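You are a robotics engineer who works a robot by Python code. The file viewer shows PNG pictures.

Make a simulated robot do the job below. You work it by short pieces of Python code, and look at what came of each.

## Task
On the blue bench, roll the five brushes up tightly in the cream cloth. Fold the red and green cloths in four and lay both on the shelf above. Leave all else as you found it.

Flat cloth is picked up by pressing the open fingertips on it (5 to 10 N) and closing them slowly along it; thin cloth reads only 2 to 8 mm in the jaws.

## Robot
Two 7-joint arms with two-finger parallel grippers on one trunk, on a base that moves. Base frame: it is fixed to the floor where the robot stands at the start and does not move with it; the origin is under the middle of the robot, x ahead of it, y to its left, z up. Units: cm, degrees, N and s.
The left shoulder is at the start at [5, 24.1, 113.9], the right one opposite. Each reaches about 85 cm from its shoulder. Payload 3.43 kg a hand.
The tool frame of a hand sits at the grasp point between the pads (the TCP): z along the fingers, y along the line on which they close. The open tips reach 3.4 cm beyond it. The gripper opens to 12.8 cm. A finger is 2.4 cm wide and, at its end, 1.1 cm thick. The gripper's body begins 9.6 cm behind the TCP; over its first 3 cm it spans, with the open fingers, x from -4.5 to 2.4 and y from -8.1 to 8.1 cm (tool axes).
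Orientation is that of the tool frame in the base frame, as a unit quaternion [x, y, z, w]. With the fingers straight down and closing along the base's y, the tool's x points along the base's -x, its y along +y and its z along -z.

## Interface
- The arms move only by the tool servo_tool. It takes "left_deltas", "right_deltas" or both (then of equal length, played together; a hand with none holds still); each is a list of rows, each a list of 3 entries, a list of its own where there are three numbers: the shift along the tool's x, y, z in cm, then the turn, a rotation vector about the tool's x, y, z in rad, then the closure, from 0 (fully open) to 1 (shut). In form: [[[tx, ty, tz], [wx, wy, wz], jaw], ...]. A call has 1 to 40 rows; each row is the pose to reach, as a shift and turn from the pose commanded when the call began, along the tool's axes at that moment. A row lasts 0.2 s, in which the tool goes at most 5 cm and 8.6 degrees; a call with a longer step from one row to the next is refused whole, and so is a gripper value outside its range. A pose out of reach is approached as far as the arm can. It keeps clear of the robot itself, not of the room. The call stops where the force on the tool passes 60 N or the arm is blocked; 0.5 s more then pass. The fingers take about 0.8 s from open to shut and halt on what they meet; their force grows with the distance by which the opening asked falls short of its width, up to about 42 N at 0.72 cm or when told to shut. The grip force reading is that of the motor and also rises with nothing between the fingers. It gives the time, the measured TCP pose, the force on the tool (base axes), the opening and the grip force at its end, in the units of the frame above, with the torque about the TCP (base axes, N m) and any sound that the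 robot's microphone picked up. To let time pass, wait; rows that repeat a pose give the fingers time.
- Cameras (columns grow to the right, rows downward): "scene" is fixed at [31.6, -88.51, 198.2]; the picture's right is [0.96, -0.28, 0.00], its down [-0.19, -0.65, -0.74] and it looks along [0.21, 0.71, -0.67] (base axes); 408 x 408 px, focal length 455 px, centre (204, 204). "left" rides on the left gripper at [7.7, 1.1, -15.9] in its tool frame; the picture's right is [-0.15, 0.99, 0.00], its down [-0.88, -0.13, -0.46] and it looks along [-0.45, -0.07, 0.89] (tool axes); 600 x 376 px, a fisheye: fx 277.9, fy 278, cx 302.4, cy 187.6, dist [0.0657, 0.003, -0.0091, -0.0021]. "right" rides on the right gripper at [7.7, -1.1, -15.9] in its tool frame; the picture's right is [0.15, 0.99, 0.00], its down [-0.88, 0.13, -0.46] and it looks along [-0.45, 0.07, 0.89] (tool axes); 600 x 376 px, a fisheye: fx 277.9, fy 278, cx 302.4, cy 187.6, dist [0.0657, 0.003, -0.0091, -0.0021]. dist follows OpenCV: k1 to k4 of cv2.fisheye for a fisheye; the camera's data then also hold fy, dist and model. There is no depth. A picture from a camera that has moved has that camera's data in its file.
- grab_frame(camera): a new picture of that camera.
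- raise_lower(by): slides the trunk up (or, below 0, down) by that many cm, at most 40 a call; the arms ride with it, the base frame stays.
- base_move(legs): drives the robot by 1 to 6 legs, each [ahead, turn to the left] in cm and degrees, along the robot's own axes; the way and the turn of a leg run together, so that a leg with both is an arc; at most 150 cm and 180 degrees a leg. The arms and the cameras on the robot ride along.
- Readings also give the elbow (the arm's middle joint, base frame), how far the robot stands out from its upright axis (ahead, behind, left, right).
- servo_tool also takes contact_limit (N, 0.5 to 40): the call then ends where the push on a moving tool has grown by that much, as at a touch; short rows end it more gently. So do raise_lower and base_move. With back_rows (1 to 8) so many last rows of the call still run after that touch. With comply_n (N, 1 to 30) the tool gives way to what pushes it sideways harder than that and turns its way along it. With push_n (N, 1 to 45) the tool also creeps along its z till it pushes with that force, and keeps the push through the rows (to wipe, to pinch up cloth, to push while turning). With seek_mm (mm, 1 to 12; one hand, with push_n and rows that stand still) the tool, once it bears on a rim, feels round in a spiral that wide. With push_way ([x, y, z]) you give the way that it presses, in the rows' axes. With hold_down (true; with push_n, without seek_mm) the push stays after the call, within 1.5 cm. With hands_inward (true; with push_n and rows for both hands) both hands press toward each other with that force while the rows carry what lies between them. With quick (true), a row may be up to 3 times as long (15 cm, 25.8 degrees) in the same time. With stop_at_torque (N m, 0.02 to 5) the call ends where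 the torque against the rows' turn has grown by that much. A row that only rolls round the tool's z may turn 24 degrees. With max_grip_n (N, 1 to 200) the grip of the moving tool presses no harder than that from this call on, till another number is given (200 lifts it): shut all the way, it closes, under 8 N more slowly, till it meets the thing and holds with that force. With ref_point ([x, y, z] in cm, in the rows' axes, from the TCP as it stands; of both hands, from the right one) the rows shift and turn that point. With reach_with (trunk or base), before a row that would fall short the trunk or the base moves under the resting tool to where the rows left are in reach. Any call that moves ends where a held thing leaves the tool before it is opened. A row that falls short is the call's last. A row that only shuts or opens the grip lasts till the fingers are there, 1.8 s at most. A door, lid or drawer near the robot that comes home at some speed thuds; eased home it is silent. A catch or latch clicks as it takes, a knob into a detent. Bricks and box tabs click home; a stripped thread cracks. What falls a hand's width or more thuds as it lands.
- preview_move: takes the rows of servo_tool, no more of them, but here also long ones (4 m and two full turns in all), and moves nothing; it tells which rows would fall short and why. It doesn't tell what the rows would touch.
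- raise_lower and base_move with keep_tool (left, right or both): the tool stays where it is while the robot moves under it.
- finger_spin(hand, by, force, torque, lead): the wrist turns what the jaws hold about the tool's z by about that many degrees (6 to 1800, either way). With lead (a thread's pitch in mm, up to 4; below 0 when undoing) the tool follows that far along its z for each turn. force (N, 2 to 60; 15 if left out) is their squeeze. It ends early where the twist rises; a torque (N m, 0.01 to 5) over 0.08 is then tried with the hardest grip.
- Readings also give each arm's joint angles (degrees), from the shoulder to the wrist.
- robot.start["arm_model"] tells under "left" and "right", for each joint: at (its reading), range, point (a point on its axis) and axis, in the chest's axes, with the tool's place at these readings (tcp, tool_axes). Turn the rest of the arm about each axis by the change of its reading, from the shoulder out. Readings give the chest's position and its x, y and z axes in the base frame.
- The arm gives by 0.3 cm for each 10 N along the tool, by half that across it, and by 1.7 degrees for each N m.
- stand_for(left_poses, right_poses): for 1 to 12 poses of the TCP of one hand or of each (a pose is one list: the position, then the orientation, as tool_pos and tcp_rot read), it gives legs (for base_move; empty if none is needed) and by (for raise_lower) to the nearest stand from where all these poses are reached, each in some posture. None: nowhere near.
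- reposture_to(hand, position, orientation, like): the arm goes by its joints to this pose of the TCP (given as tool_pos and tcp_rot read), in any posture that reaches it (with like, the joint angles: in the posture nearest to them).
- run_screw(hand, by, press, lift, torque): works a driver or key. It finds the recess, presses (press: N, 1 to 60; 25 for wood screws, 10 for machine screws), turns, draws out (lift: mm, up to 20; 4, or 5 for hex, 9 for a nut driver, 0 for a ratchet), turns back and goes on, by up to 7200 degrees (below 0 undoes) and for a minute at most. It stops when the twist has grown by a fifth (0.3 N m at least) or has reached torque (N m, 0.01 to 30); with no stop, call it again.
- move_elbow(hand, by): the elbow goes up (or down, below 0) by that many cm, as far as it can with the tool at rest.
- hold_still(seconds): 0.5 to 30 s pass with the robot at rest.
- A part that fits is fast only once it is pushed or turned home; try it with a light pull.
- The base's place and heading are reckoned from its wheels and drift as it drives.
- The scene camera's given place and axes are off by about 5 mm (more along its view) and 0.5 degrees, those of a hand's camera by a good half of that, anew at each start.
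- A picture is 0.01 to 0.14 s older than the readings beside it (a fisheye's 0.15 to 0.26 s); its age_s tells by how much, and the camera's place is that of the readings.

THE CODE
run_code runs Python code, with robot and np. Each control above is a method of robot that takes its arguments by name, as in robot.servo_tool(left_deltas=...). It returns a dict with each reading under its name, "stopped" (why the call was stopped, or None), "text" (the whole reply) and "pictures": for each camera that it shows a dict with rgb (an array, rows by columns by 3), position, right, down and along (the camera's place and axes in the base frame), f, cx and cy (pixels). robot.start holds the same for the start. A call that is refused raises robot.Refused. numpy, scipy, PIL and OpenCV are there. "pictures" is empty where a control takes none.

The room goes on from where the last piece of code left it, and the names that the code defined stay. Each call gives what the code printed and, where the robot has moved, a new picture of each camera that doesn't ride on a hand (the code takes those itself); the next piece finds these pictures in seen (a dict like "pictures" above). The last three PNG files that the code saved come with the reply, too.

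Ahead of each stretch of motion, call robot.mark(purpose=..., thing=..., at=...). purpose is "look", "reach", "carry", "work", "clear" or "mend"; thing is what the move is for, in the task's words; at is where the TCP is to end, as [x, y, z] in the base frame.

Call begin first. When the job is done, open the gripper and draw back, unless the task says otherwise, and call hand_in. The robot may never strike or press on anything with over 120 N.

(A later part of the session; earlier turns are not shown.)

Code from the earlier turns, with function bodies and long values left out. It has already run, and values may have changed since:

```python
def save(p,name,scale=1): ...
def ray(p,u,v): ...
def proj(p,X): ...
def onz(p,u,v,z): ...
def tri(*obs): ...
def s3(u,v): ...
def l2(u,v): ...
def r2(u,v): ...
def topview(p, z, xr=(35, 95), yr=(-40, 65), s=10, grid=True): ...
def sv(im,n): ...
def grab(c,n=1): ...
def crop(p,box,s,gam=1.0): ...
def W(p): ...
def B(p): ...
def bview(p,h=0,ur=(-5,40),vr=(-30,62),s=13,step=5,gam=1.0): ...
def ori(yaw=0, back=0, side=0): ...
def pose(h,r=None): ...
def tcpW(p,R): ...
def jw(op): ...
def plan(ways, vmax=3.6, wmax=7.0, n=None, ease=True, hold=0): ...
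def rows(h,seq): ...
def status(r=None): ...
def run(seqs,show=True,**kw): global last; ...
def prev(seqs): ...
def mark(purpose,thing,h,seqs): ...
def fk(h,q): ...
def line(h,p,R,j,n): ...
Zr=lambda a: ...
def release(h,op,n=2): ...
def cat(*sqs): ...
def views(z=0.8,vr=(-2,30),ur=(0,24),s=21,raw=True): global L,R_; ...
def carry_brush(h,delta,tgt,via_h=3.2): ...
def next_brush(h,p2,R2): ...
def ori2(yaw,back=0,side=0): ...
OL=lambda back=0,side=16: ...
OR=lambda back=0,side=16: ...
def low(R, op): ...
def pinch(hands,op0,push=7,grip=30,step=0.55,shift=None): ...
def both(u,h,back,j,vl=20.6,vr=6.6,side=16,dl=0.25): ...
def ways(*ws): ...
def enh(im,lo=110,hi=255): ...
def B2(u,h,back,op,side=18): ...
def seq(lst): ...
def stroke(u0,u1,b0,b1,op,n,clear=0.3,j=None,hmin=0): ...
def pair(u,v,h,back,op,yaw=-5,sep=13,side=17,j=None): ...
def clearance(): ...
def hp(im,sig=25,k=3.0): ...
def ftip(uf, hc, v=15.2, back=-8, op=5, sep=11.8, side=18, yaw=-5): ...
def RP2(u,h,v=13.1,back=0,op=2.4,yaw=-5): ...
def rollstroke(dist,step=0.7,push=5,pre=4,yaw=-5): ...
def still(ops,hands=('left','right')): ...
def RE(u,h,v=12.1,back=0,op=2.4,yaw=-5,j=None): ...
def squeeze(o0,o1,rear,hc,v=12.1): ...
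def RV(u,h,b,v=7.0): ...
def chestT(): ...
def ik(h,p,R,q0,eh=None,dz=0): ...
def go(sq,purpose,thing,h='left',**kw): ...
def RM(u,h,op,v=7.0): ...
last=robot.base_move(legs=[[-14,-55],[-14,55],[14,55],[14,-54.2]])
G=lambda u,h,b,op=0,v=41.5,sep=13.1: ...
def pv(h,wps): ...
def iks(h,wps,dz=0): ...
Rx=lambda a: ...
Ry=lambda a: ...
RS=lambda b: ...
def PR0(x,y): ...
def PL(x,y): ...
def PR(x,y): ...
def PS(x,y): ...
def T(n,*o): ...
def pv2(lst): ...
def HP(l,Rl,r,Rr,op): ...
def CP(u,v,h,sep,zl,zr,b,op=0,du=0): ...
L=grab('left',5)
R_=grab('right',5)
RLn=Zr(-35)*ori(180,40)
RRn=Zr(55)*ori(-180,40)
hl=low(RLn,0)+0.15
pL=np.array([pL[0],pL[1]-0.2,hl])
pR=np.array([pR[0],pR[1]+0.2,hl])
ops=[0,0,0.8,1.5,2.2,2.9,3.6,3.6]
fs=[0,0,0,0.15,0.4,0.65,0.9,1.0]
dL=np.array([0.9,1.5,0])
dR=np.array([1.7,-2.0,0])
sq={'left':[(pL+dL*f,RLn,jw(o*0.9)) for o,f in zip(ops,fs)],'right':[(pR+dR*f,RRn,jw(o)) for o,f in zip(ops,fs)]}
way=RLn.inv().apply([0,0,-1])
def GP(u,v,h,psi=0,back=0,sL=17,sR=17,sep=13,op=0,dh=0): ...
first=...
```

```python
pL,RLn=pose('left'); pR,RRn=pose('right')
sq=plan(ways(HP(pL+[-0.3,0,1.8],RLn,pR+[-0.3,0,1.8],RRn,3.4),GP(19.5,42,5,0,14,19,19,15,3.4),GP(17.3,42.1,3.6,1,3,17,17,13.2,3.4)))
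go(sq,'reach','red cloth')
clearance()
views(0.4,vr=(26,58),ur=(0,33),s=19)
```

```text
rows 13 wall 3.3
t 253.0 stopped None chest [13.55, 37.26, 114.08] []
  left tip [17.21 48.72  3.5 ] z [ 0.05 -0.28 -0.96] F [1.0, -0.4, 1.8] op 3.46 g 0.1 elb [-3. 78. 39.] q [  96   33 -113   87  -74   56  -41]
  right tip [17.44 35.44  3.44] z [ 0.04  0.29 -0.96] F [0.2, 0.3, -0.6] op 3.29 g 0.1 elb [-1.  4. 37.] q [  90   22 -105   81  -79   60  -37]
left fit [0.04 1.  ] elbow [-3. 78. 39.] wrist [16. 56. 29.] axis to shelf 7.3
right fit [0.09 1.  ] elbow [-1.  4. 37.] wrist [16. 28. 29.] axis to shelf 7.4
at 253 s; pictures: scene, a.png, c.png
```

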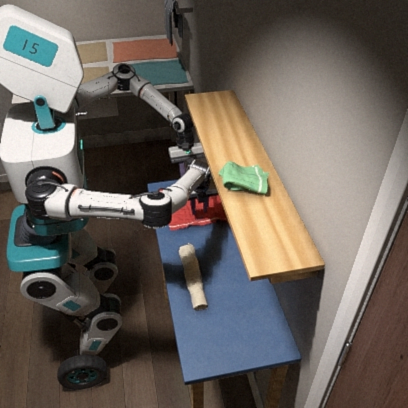

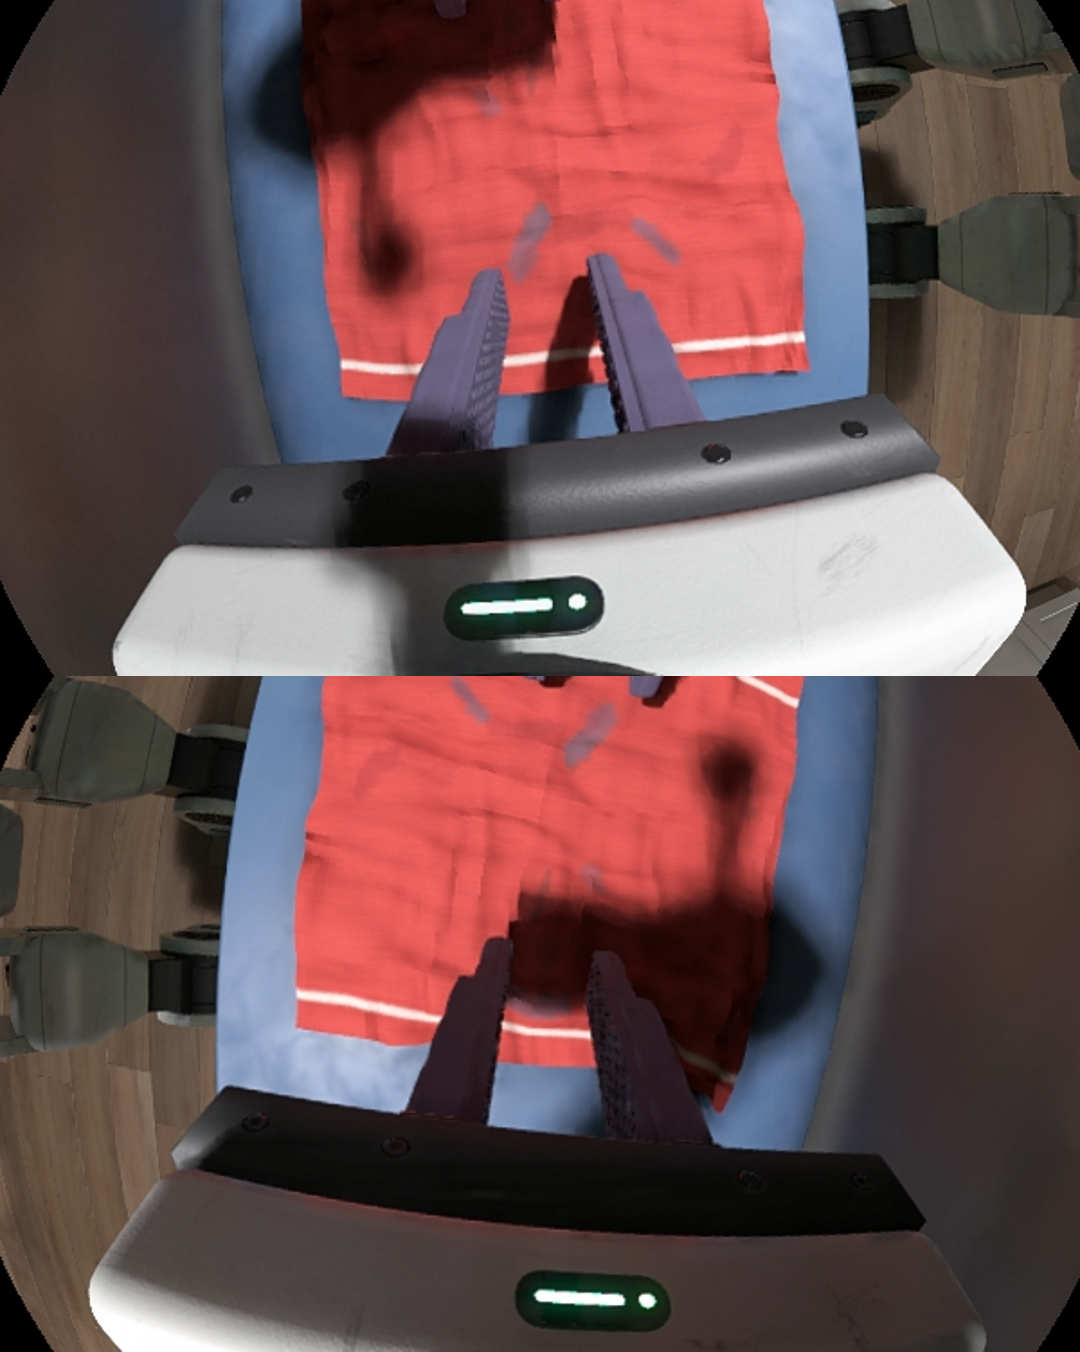

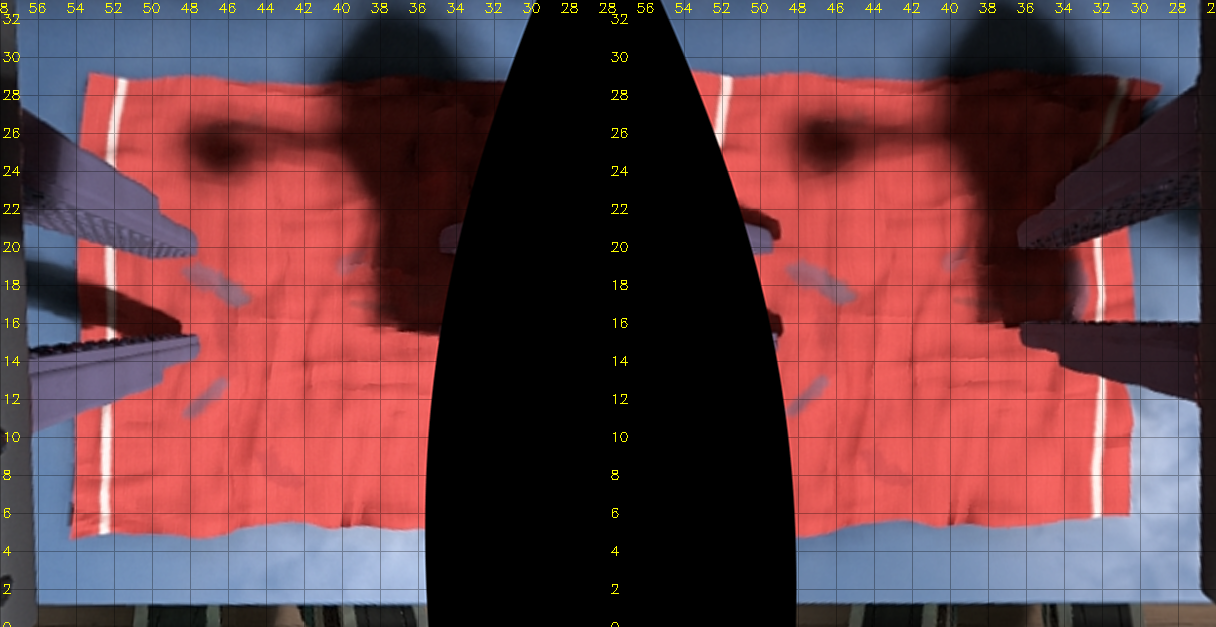

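```python
sq=plan(ways(GP(17.1,42.1,0.55,2,0,17,17,13.2,3.4)),vmax=1.6)
r=go(sq,'reach','red cloth')
if r and not r['stopped']:
    robot.mark(purpose='work',thing='red cloth',at=[round(float(x),1) for x in tcpW(*pose('left'))])
    pinch(['left','right'],3.4,push=7)
views(0.4,vr=(26,58),ur=(0,33),s=19)
```

```text
rows 4 wall 2.0
t 254.5 stopped None chest [13.55, 37.26, 114.08] []
  left tip [16.89 48.72  0.56] z [ 0.01 -0.29 -0.96] F [-0.4, 0.9, 1.2] op 3.36 g 0.1 elb [-3. 77. 37.] q [  92   31 -113   83  -73   56  -44]
  right tip [17.29 35.51  0.51] z [-0.    0.29 -0.96] F [0.9, 0.0, 0.0] op 3.29 g 0.0 elb [-1.  5. 35.] q [  87   20 -105   76  -78   60  -41]
rows 9 wall 8.1
t 258.2 stopped None chest [13.44, 37.26, 114.08] []
  left tip [16.88 48.64  0.52] z [ 0.01 -0.3  -0.95] F [-0.5, 0.1, 6.9] op 0.21 g 25.4 elb [-3. 77. 37.] q [  92   31 -113   83  -73   55  -44]
  right tip [17.34 35.56  0.47] z [-0.01  0.29 -0.96] F [0.5, 0.4, 8.0] op 0.21 g 25.9 elb [-1.  5. 35.] q [  86   20 -104   75  -78   61  -41]
at 258 s; pictures: scene, a.png, c.png
```

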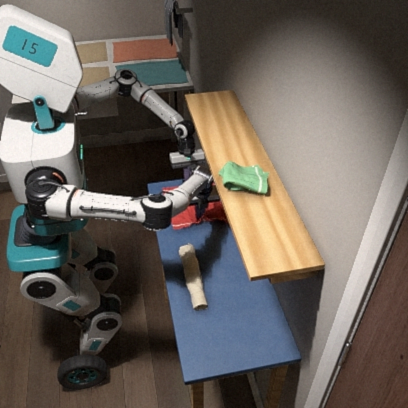

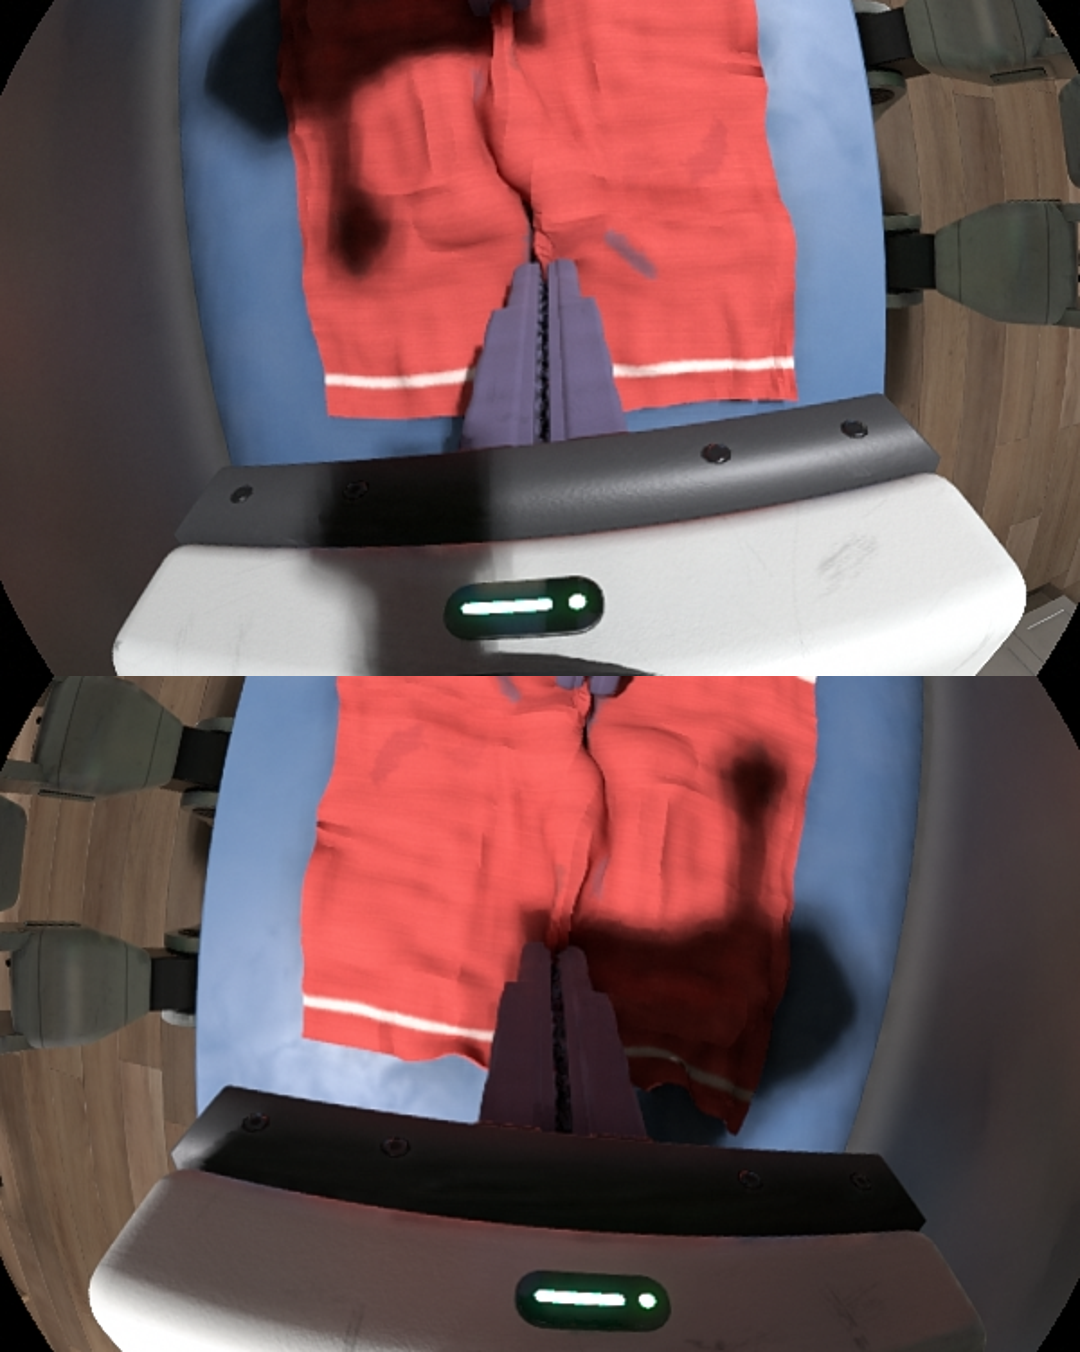

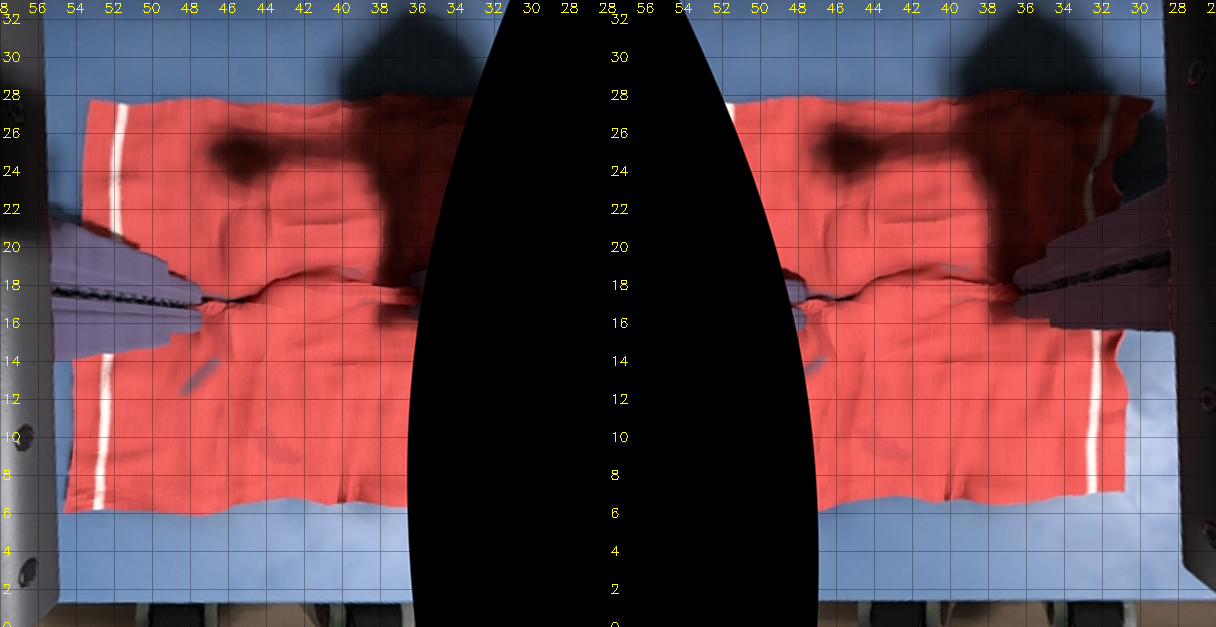

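```python
def G(u,h,b,op=0,v=42.1,sep=13.5,psi=0): return GP(u,v,h,psi,b,17,17,sep,op)
sq=plan(ways(G(17.1,3.5,13,sep=13.3,psi=1.5),G(18.6,9,25,psi=0.7),G(21.6,14.0,33)),vmax=3.0,wmax=6)
go(sq,'work','red cloth'); clearance()
L=grab('left',3); R_=grab('right',3); S=grab('scene',4)
sv(np.vstack([crop(L,(0,0,600,376),1.6,0.75),crop(R_,(0,0,600,376),1.6,0.75)]),'a.png'); sv(crop(S,(130,130,250,250),7,0.65),'b.png')
```

```text
rows 8 wall 7.4
t 260.3 stopped None chest [13.55, 37.26, 114.11] []
  left tip [21.64 48.81 13.71] z [ 0.52 -0.29 -0.8 ] F [-1.6, -0.2, -1.9] op 0.21 g 25.8 elb [-7. 81. 44.] q [ 109   41 -117  110 -110   45  -15]
  right tip [21.57 35.3  13.61] z [ 0.52  0.29 -0.8 ] F [-1.0, 1.3, -1.5] op 0.21 g 25.9 elb [-3.  0. 42.] q [ 102   30 -108  106 -114   52   -8]
left fit [0.06 1.  ] elbow [-7. 81. 44.] wrist [ 8. 57. 35.] axis to shelf 8.7
right fit [0.09 1.  ] elbow [-3.  0. 42.] wrist [ 7. 27. 35.] axis to shelf 8.8
at 261 s; pictures: scene, a.png, b.png
```

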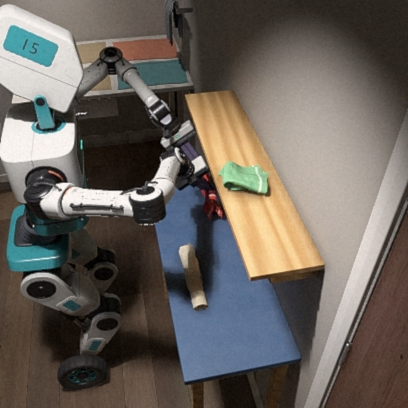

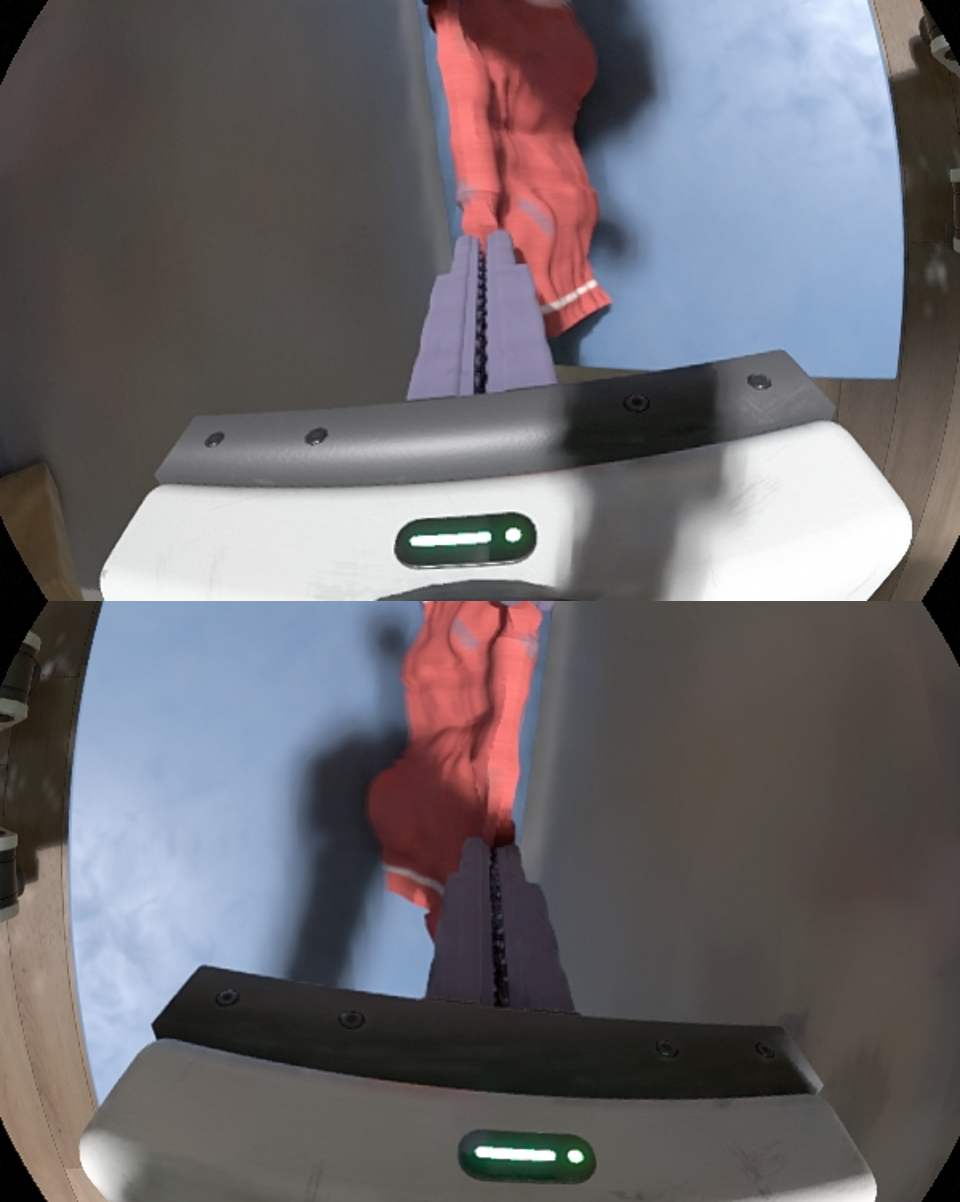

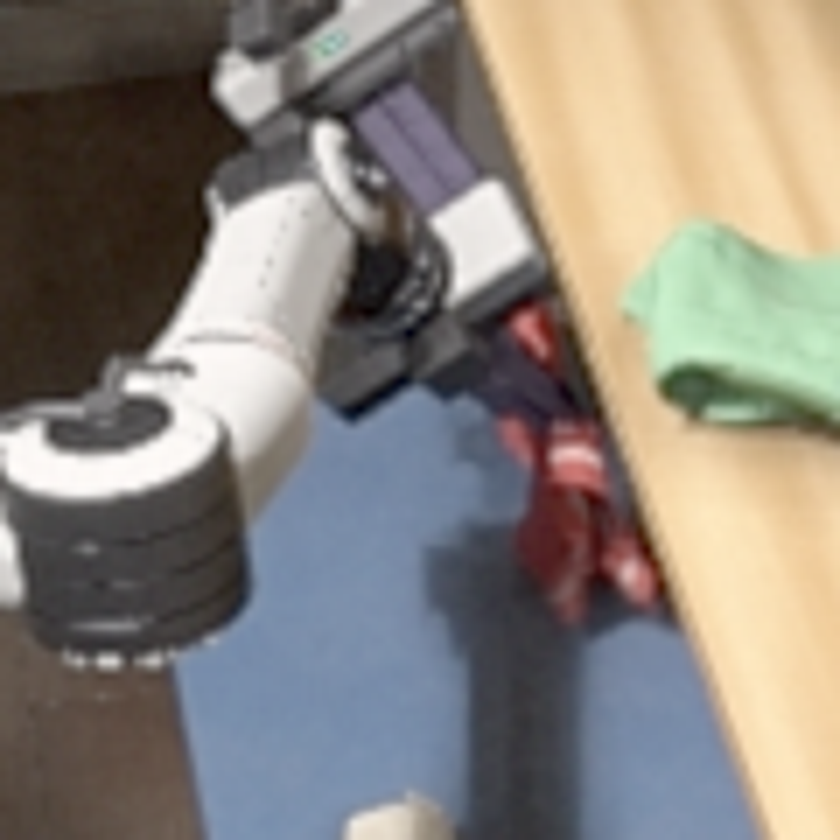

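```python
sq=plan(ways(G(19.2,11.4,33),G(14.4,6.2,34),G(10.4,2.5,35),G(8.4,1.6,35)),vmax=2.6,wmax=6)
go(sq,'work','red cloth')
views(0.7,vr=(26,58),ur=(0,26),s=19)
S=grab('scene',4); sv(crop(S,(130,150,250,250),7,0.65),'b.png')
```

```text
rows 9 wall 7.1
t 264.9 stopped None chest [13.56, 37.27, 114.2] []
  left tip [ 8.34 48.83  1.58] z [ 0.55 -0.3  -0.78] F [0.7, -1.6, 0.7] op 0.21 g 25.3 elb [-8. 84. 35.] q [  87   48 -121  132 -157   55   16]
  right tip [ 8.33 35.35  1.61] z [ 0.54  0.29 -0.79] F [0.5, 1.1, -0.5] op 0.21 g 25.6 elb [-3. -0. 34.] q [  84   31 -116  127 -153   64   22]
at 265 s; pictures: scene, a.png, c.png, b.png
```

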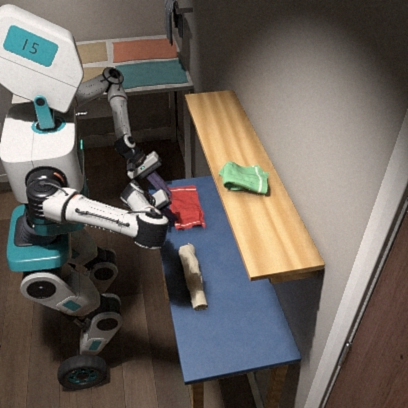

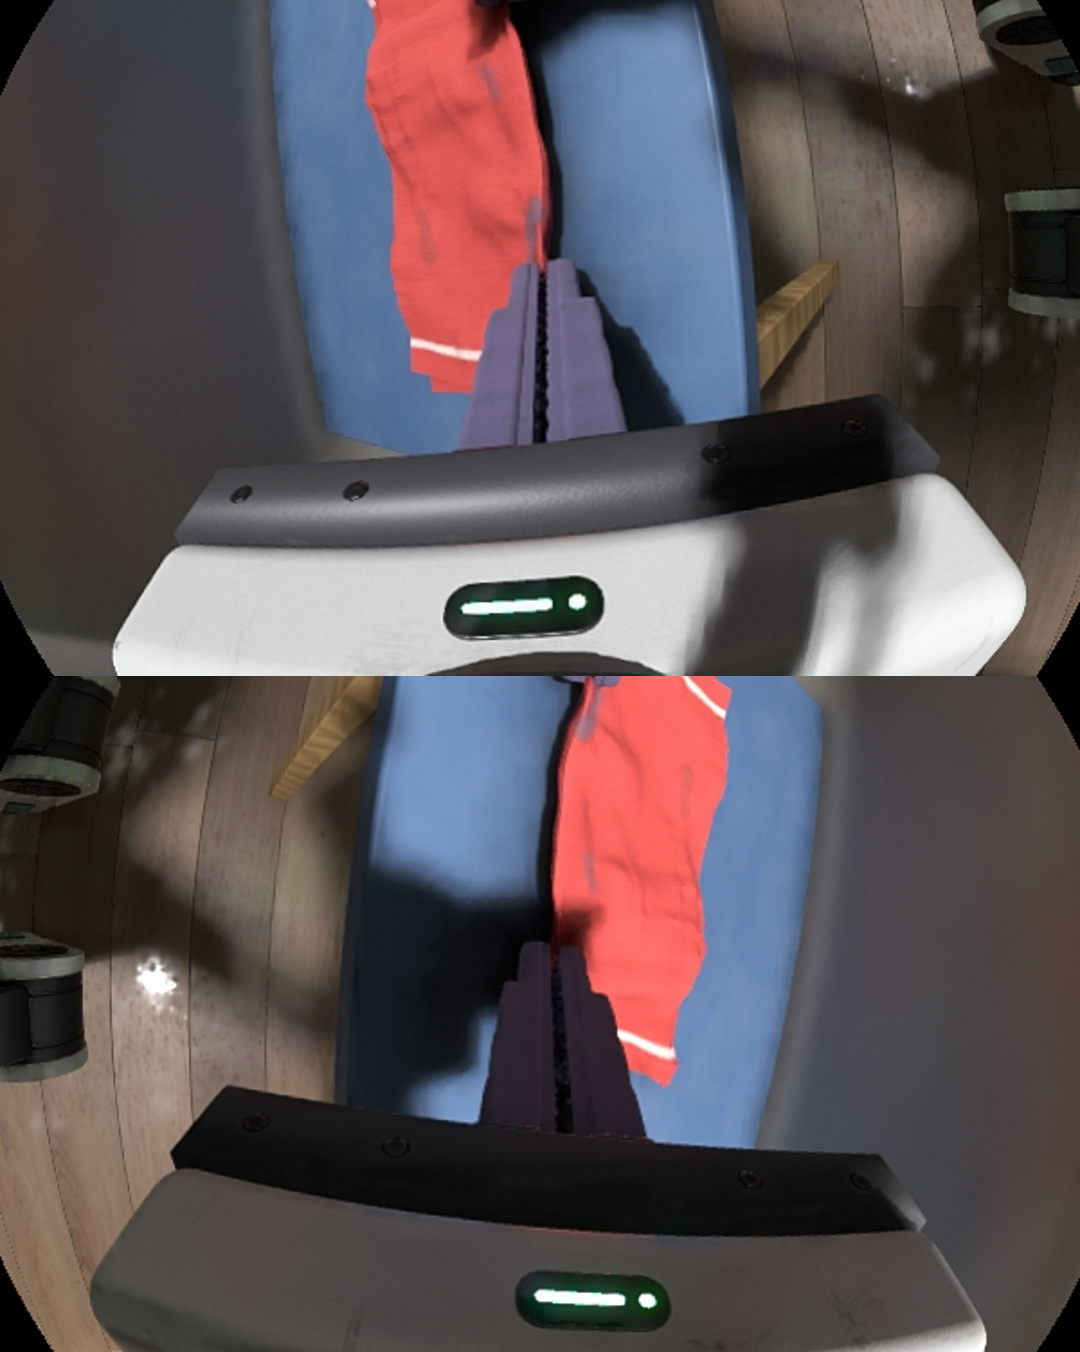

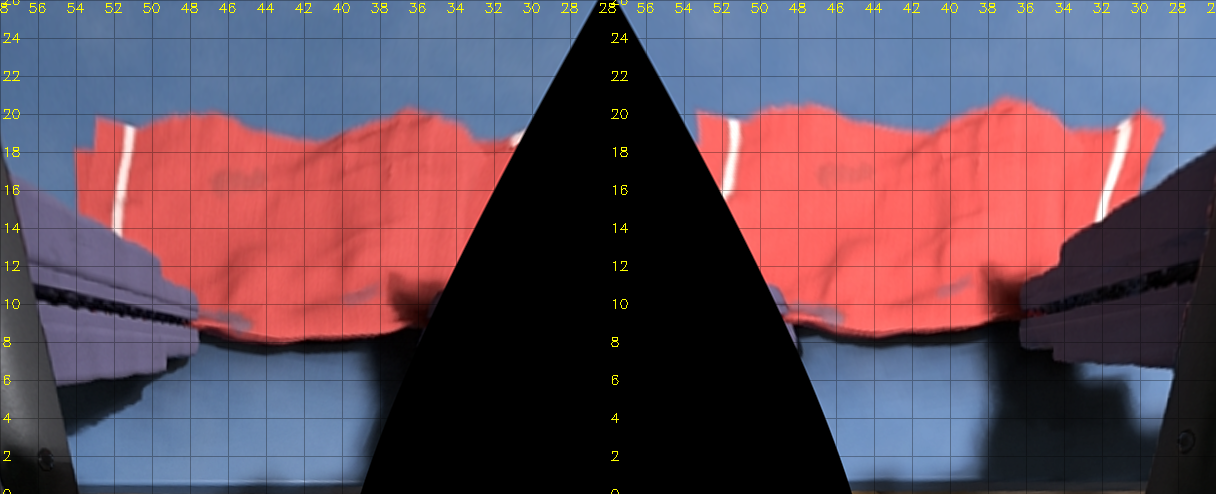

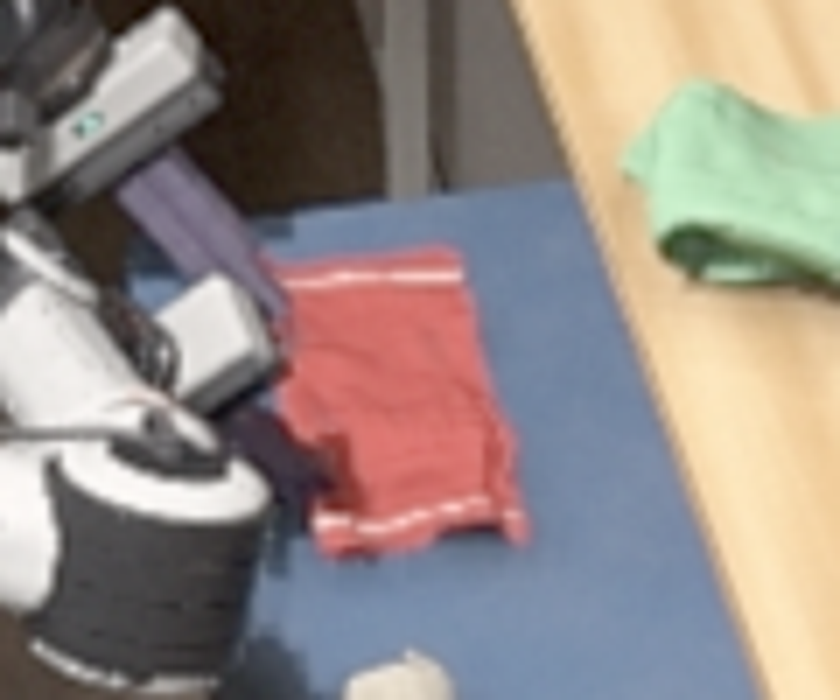

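```python
def boxd(P,lo,hi):
    P=np.atleast_2d(P); return np.linalg.norm(np.maximum(np.maximum(np.array(lo)-P,P-np.array(hi)),0),axis=1)
def handpts(h,p,R):
    sg=1 if h=='left' else -1
    body=[[x,y,z] for x in (-4.5,2.4) for y in (-8.1,0,8.1) for z in (-13,-17)]
    cam=[[x,sg*1.1+y,z] for x in (7,10.3) for y in (-2,2) for z in (-18.3,-22)]
    return p+R.apply(body), p+R.apply(cam), p+R.apply([[0,0,-z] for z in (19,22,25,27)])
def clr(sq,dz=0):
    for h,s in sq.items():
        q=np.array(last[h+'_joint angles'],float); m={}
        for i,(p,R,j) in enumerate(s):
            q,e,el,w=ik(h,p,R,q,dz=dz); b,c,a=handpts(h,p,R)
            fa=np.array([el+(w-el)*t for t in np.linspace(0,1,12)])
            for n,P,r in (('body',b,0),('cam',c,0),('wrist',a,5.5),('fore',fa,5.5)):
                for o,d in (('shelf',boxd(P,[16.7,-25,38],[35,58,40.2]).min()-r),('wall',34.3-P[:,0].max()-r),('bench',boxd(P,[0.7,-26,-4],[35,59,0]).min()-r)):
                    if d<m.get((n,o),(99,))[0]: m[(n,o)]=(round(d,1),i)
            if e>0.3: print('  ik miss',h,i,round(e,1))
        print(h,{k:v for k,v in m.items() if v[0]<4})
    if len(sq)==2:
        d=[]
        for (p,R,_),(p2,R2,_) in zip(sq['left'],sq['right']):
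            A=handpts('left',p,R); Bq=handpts('right',p2,R2)
            d.append(min(np.linalg.norm(a-b) for a in np.vstack(A[:2]) for b in np.vstack(Bq[:2])))
        print('hand-hand points',round(min(d),1),int(np.argmin(d)))
rel=[G(8.4,1.95,35,1.6),G(6.6,2.7,33,1.8),G(6.0,5,26,2.5)]
app=[GP(9.5,42,6.5,35,19,30,8,11.5,3.4),GP(12.5,41.9,5.6,68,8,46,-3,9.3,3.4),GP(13.5,41.8,4.2,90,0,58,-11,8.2,3.4,dh=0.2)]
sq=plan(ways(*(rel[1:]+app))); print(len(sq['left'])); clr(sq); prev(sq)
nxt=[GP(13.5,41.8,0.9,90,0,58,-11,8.2,3.4,dh=0.4),GP(12.5,41.8,7,86,2,55,-10,8.2),GP(10,42.5,14,65,12,44,0,8.2),GP(9,43,25,35,22,32,13,8.2),GP(8,44,40,10,30,25,22,8.2),GP(11,44,53,0,33,24,24,8.2)]
print(pv2(rel+app+nxt)); clr(seq(rel+app+nxt))
```

```text
17
left {}
right {('wrist', 'shelf'): (np.float64(0.8), 11), ('fore', 'shelf'): (np.float64(0.8), 11)}
hand-hand points 4.0 13
every row is in reach
left hand would fall short: row 10 (row 10: joint 4 at its end (1 is at the shoulder); short by 9.7 cm and 26.0 degrees; another posture of the arm reaches the last pose; with reach_with the robot looks for a place from which the rows are in reach)
left {}
right {('body', 'shelf'): (np.float64(0.0), 9), ('wrist', 'shelf'): (np.float64(-0.3), 8), ('fore', 'shelf'): (np.float64(-0.1), 8)}
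hand-hand points 3.3 9
at 265 s; pictures: scene
```

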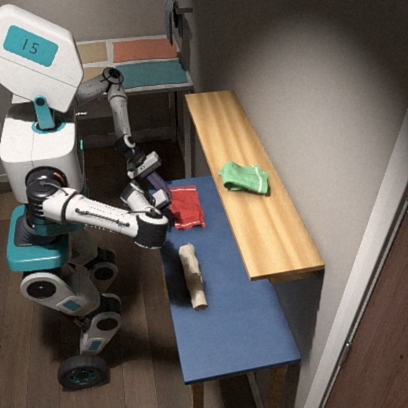

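```python
def GL(u,v,h,psi,lam,al=23.5,sep=8.2,op=0,dh=0):
    b=lam*np.cos(np.radians(psi)); s=lam*np.sin(np.radians(psi))
    return GP(u,v,h,psi,b,al+s,al-s,sep,op,dh)
app=[GL(9,42,5.8,30,31,19.5,11.5,3.4),GL(12,41.9,5.2,65,34,22,9.3,3.4),GL(13.5,41.8,3.8,90,35,23.5,8.2,3.4,0.2)]
sq=plan(ways(*(rel[1:]+app))); print(len(sq['left'])); clr(sq); prev(sq)
nxt=[GL(13.5,41.8,0.9,90,35,op=3.4,dh=0.4),GL(13,41.8,6,90,40),GL(12.8,41.3,12.5,82,44),GL(13,40.5,17,50,43),GL(12,40,23,20,40),GL(9.5,41,33,0,38),GL(9.5,43,46,0,38),GL(14,44.5,54,0,40),GL(29,45.5,53.5,0,42),GL(26,45.5,48,0,40),GL(20.2,45.5,42,0,38)]
print(pv2(rel+app+nxt)); clr(seq(rel+app+nxt))
```

```text
17
left {}
right {('wrist', 'shelf'): (np.float64(3.4), 13), ('fore', 'shelf'): (np.float64(3.3), 14)}
hand-hand points 4.0 16
left hand would fall short: row 8, 9, 10, 11, 12, 13, 14, 15, 16, 17 (row 8: joint 5 at its end (1 is at the shoulder); short by 0.5 cm and 5.0 degrees; another posture of the arm reaches the last pose; with reach_with the robot looks for a place from which the rows are in reach)
left hand would fall short: row 5, 6, 7, 10, 11, 12, 13 (row 5: joint 5 at its end (1 is at the shoulder); short by 3.1 cm and 29.0 degrees; another posture of the arm reaches the last pose; with reach_with the robot looks for a place from which the rows are in reach)
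left {}
right {('body', 'shelf'): (np.float64(1.7), 9), ('wrist', 'shelf'): (np.float64(3.4), 8), ('fore', 'shelf'): (np.float64(3.5), 5)}
hand-hand points 3.9 8
at 265 s; pictures: scene
```

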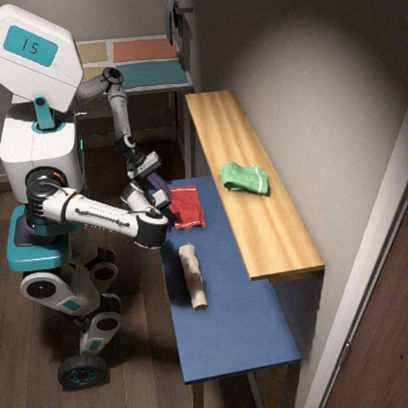

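```python
AM=robot.start['arm_model']
for h in ('left','right'):
    m=AM[h]; print(h,[ (j['range']) for j in (m['joints'] if 'joints' in m else m) ] if not isinstance(m,dict) or 'joints' in m else m.keys())
for name,P in [('Lnear',GL(13.5,41.8,0.9,90,35)),('Rnear',GL(13.5,41.8,0.9,-90,35))]:
  for h in ('left','right'):
    q=np.array(last[h+'_joint angles'],float)
    print(name,h)
    for eh in (45,40,35,30,25,20,15,10):
        q,e,el,w=ik(h,*P[h][:2],q,eh=eh); print('   ',eh,q.round(0),round(e,2),el.round(0),w.round(0))
```

```text
left dict_keys(['at', 'range', 'point', 'axis', 'slides', 'tcp', 'tool_axes'])
right dict_keys(['at', 'range', 'point', 'axis', 'slides', 'tcp', 'tool_axes'])
Lnear left
    45 [ 116.  -46. -158.  119. -134.   67.  188.] 0.02 [-10.  40.  45.] [-14.  42.  15.]
    40 [  99.  -16. -147.  119. -148.   89.  161.] 0.0 [-1. 53. 40.] [-14.  42.  15.]
    35 [  89.   -3. -138.  119. -158.   97.  146.] 0.0 [ 1. 59. 35.] [-14.  42.  15.]
    30 [  79.    6. -130.  119. -168.  101.  133.] 0.0 [ 0. 64. 30.] [-14.  42.  15.]
    25 [  68.   13. -120.  119. -178.  103.  119.] 0.0 [-2. 68. 25.] [-14.  42.  15.]
    20 [  56.   18. -109.  119. -188.  102.  106.] 0.0 [-6. 70. 20.] [-14.  42.  15.]
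    15 [  42.   21.  -95.  119. -199.   99.   92.] 0.0 [-11.  72.  15.] [-14.  42.  15.]
    10 [  23.   20.  -77.  119. -210.   91.   76.] 0.0 [-18.  71.  10.] [-14.  42.  15.]
Lnear right
    45 [ 108.  -11. -138.   73.  -63.   47. -110.] 0.0 [-1. 21. 45.] [12. 42. 27.]
    40 [  97.   -2. -120.   73.  -85.   60. -105.] 0.0 [ 1. 17. 40.] [12. 42. 27.]
    35 [  87.    2. -105.   73. -100.   72. -106.] 0.0 [ 1. 15. 35.] [12. 42. 27.]
    30 [  77.    3.  -90.   73. -114.   82. -109.] 0.0 [ 0. 14. 30.] [12. 42. 27.]
    25 [  66.    2.  -74.   73. -128.   92. -115.] 0.0 [-2. 15. 25.] [12. 42. 27.]
    20 [  54.   -4.  -56.   73. -147.  101. -125.] 0.0 [-5. 18. 20.] [12. 42. 27.]
    15 [  38.  -22.  -26.   73. -186.  106. -149.] 0.08 [-11.  26.  16.] [12. 42. 27.]
    10 [  37.  -22.  -26.   74. -187.  106. -149.] 0.49 [-11.  26.  16.] [12. 41. 27.]
Rnear left
    45 [ 107.    3. -134.   84.  -77.   48. -107.] 0.0 [-0. 63. 45.] [12. 42. 27.]
    40 [  97.   11. -118.   84.  -91.   61. -106.] 0.0 [ 0. 66. 40.] [12. 42. 27.]
    35 [  87.   15. -104.   84. -103.   72. -107.] 0.0 [ 0. 68. 35.] [12. 42. 27.]
    30 [  76.   16.  -89.   84. -114.   82. -111.] 0.0 [-1. 69. 30.] [12. 42. 27.]
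    25 [  66.   14.  -74.   84. -125.   91. -116.] 0.0 [-2. 68. 25.] [12. 42. 27.]
    20 [  54.    9.  -58.   84. -140.  100. -124.] 0.0 [-4. 66. 20.] [12. 42. 27.]
    15 [  41.   -3.  -37.   84. -164.  109. -141.] 0.0 [-9. 60. 15.] [12. 42. 27.]
    10 [  34.  -15.  -21.   85. -185.  110. -156.] 0.26 [-12.  54.  13.] [12. 42. 27.]
Rnear right
    45 [ 120.  -51. -152.  108. -122.   62.  177.] 0.01 [-13.  39.  45.] [-14.  42.  15.]
    40 [  99.  -26. -142.  108. -138.   85.  157.] 0.0 [-3. 29. 40.] [-14.  42.  15.]
    35 [  89.  -15. -134.  108. -149.   95.  144.] 0.0 [-1. 23. 35.] [-14.  42.  15.]
    30 [  79.   -7. -126.  108. -160.  100.  133.] 0.0 [-0. 19. 30.] [-14.  42.  15.]
    25 [  69.   -0. -118.  108. -171.  103.  121.] 0.0 [-2. 16. 25.] [-14.  42.  15.]
    20 [  58.    4. -108.  108. -182.  104.  108.] 0.0 [-4. 14. 20.] [-14.  42.  15.]
    15 [  45.    7.  -97.  108. -195.  102.   94.] 0.0 [-8. 12. 15.] [-14.  42.  15.]
    10 [  28.    7.  -83.  108. -209.   96.   78.] 0.0 [-15.  12.  10.] [-14.  42.  15.]
at 265 s; pictures: none, as the robot has not moved
```

```python
print(AM['left']['range']); print(AM['right']['range'])
def tryv(psi,lam,u=13.5,v=41.8):
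    a=[GL(9,42,5.8,psi*0.33,22,19.5,11.5,3.4),GL(12,41.9,5.2,psi*0.7,26,22,9.3,3.4),GL(u,v,3.8,psi,lam,23.5,8.2,3.4,0.2)]
    sq=plan(ways(*(rel[1:]+a+[GL(u,v,0.9,psi,lam)])))
    r=robot.preview_move(**{k+'_deltas':rows(k,s) for k,s in sq.items()}); return r['text'][:170]
for psi in (90,-90):
    for lam in (25,30,35): print(psi,lam,tryv(psi,lam))
```

```text
[[-66.0, 170.0], [-23.0, 147.0], [-147.0, 147.0], [2.0, 144.0], [-164.0, 164.0], [-115.0, 115.0], [-172.0, 172.0]]
[[-66.0, 170.0], [-23.0, 147.0], [-147.0, 147.0], [2.0, 144.0], [-164.0, 164.0], [-115.0, 115.0], [-172.0, 172.0]]
90 25 every row is in reach
90 30 every row is in reach
90 35 every row is in reach
-90 25 every row is in reach
-90 30 every row is in reach
-90 35 every row is in reach
at 265 s; pictures: scene
```

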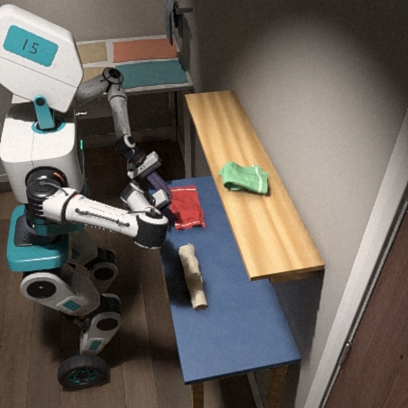

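```python
def full(sg,lam,ll,us,vs,show=False):
    a=[GL(9,42,5.6,sg*30,23,19.5,11.5,3.4),GL(11.6,41.9,4.8,sg*63,28,22,9.3,3.4),GL(13.5,41.8,3.4,sg*90,lam,23.5,8.2,3.4,sg*0.2)]
    n=[GL(13.5,41.8,0.9,sg*90,lam),GL(us[0],41.8,6,sg*90,ll[0]),GL(us[1],vs[0],12,sg*80,ll[1]),GL(us[2],vs[1],16.5,sg*50,ll[2]),GL(us[3],vs[2],23,sg*20,ll[3]),GL(8,41,33,0,ll[4]),GL(9,42,46,0,35),GL(14,43,54,0,40),GL(29,45,53.5,0,42),GL(20.2,45,42,0,38)]
    sq=plan(ways(*(rel[1:]+a+n)),vmax=4.7,wmax=8.2,ease=False)
    N=len(sq['left']); idx=np.unique(np.linspace(0,N-1,40).round().astype(int)); s2={h:[s[i] for i in idx] for h,s in sq.items()}
    r=robot.preview_move(**{k+'_deltas':rows(k,s) for k,s in s2.items()})
    print(sg,lam,ll,us,N,r['text'][:400]); clr(s2)
    if show:
        for i,(p,R,j) in enumerate(s2['left']): print(i+1,p.round(1),end='; ')
full(1,33,(38,41,38,34,30),(12.6,12,11.5,10),(41.3,40.5,40),True)
full(-1,33,(38,41,38,34,30),(12.6,12,11.5,10),(41,39,38))
```

```text
1 33 (38, 41, 38, 34, 30) (12.6, 12, 11.5, 10) 60 left hand would fall short: row 20, 21, 22, 23, 24, 25, 26, 27, 28, 29, 30, 31 (row 20: joint 4 at its end (1 is at the shoulder); short by 0.3 cm and 2.0 degrees; another posture of the arm reaches the last pose; with reach_with the robot looks for a place from which the rows are in reach)
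left {}
right {('body', 'shelf'): (np.float64(1.4), 22), ('wrist', 'shelf'): (np.float64(2.5), 11), ('fore', 'shelf'): (np.float64(2.4), 11)}
hand-hand points 3.8 26
1 [ 6.4 48.8  3.2]; 2 [ 6.  48.8  5.2]; 3 [ 6.  48.5  5.4]; 4 [ 6.1 47.8  5.6]; 5 [ 6.1 47.3  5.6]; 6 [ 6.2 46.5  5.6]; 7 [ 6.4 46.1  5.5]; 8 [ 6.8 45.1  5.2]; 9 [ 7.1 44.6  5. ]; 10 [ 7.6 43.8  4.7]; 11 [ 8.  43.3  4.6]; 12 [ 8.8 42.4  4.4]; 13 [ 9.1 42.   4.2]; 14 [ 9.4 41.8  2.5]; 15 [ 9.3 41.8  1.5]; 16 [ 8.3 41.8  7.7]; 17 [ 8.1 41.9 10.4]; 18 [ 8.  42.2 13.1]; 19 [ 8.  42.3 13.8]; 20 [ 8.2 42.7 14.8]; 21 [ 8.3 42.9 15.4]; 22 [ 8.4 43.2 16.8]; 23 [ 8.4 43.3 17.7]; 24 [ 8.5 43.5 19.8]; 25 [ 8.6 43.7 21.1]; 26 [ 8.5 44.1 24.6]; 27 [ 8.3 44.4 27.3]; 28 [ 8.  45.1 33.2]; 29 [ 8.1 45.4 36.1]; 30 [ 8.5 45.8 42. ]; 31 [ 8.8 46.  44.8]; 32 [10.7 46.5 50.8]; 33 [12.6 46.9 53.4]; 34 [17.7 47.7 54. ]; 35 [21.5 48.2 53.9]; 36 [27.9 49.  53.7]; 37 [29.  49.1 53.5]; 38 [27.8 49.1 50.9]; 39 [26.2 49.1 48.4]; 40 [20.2 49.1 42. ]; -1 33 (38, 41, 38, 34, 30) (12.6, 12, 11.5, 10) 60 every row is in reach
left {('body', 'shelf'): (np.float64(1.3), 22), ('wrist', 'shelf'): (np.float64(2.5), 11), ('fore', 'shelf'): (np.float64(2.3), 11)}
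right {}
hand-hand points 3.8 26
at 265 s; pictures: scene
```

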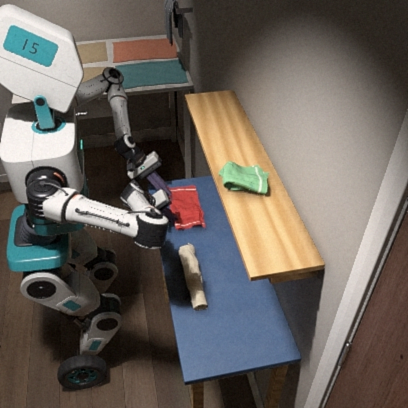

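```python
w0=G(8.4,1.95,35,1.6)
sq=seq([G(8.4,1.7,35,0.8),w0,w0])
go(sq,'clear','red cloth')
sg=-1
a=[GL(9,42,5.8,sg*30,23,19.5,11.5,3.4),GL(11.6,41.9,4.9,sg*63,29,22,9.3,3.4),GL(13.4,41.8,3.6,sg*90,34,23.5,8.2,3.4,sg*0.3)]
sq=plan(ways(*(rel[1:]+a)))
clr(sq)
go(sq,'reach','red cloth'); clearance()
views(0.7,vr=(26,58),ur=(0,26),s=19)
S=grab('scene',4); sv(crop(S,(130,150,250,250),7,0.65),'b.png')
```

```text
rows 3 wall 3.1
t 265.6 stopped None chest [13.55, 37.26, 114.21] []
  left tip [ 8.43 48.88  1.89] z [ 0.55 -0.29 -0.78] F [0.0, -1.5, -0.9] op 1.61 g 0.0 elb [-8. 84. 35.] q [  87   48 -121  133 -157   55   16]
  right tip [ 8.43 35.29  1.92] z [ 0.55  0.29 -0.78] F [-0.5, 0.5, -1.1] op 1.61 g 0.1 elb [-3. -0. 34.] q [  84   31 -116  127 -154   65   22]
left {('wrist', 'shelf'): (np.float64(2.9), 12), ('fore', 'shelf'): (np.float64(2.8), 12)}
right {}
hand-hand points 4.0 16
rows 17 wall 4.4
t 269.6 stopped None chest [13.55, 37.27, 114.19] []
  left tip [17.55 41.82  3.29] z [ 0.19  0.   -0.98] F [0.8, -0.1, -0.3] op 3.29 g 0.1 elb [ 0. 66. 42.] q [ 102   10 -120   84  -86   61 -107]
  right tip [ 9.28 41.87  3.83] z [ 0.84  0.   -0.54] F [-2.2, 1.2, 0.0] op 3.33 g 0.1 elb [-0. 17. 30.] q [  78   -3 -120  112 -160  103  126]
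left fit [0.03 1.  ] elbow [ 0. 66. 42.] wrist [13. 42. 30.] axis to shelf 7.9
right fit [0.07 1.  ] elbow [-0. 17. 30.] wrist [-13.  42.  18.] axis to shelf 17.7
at 270 s; pictures: scene, a.png, c.png, b.png
```

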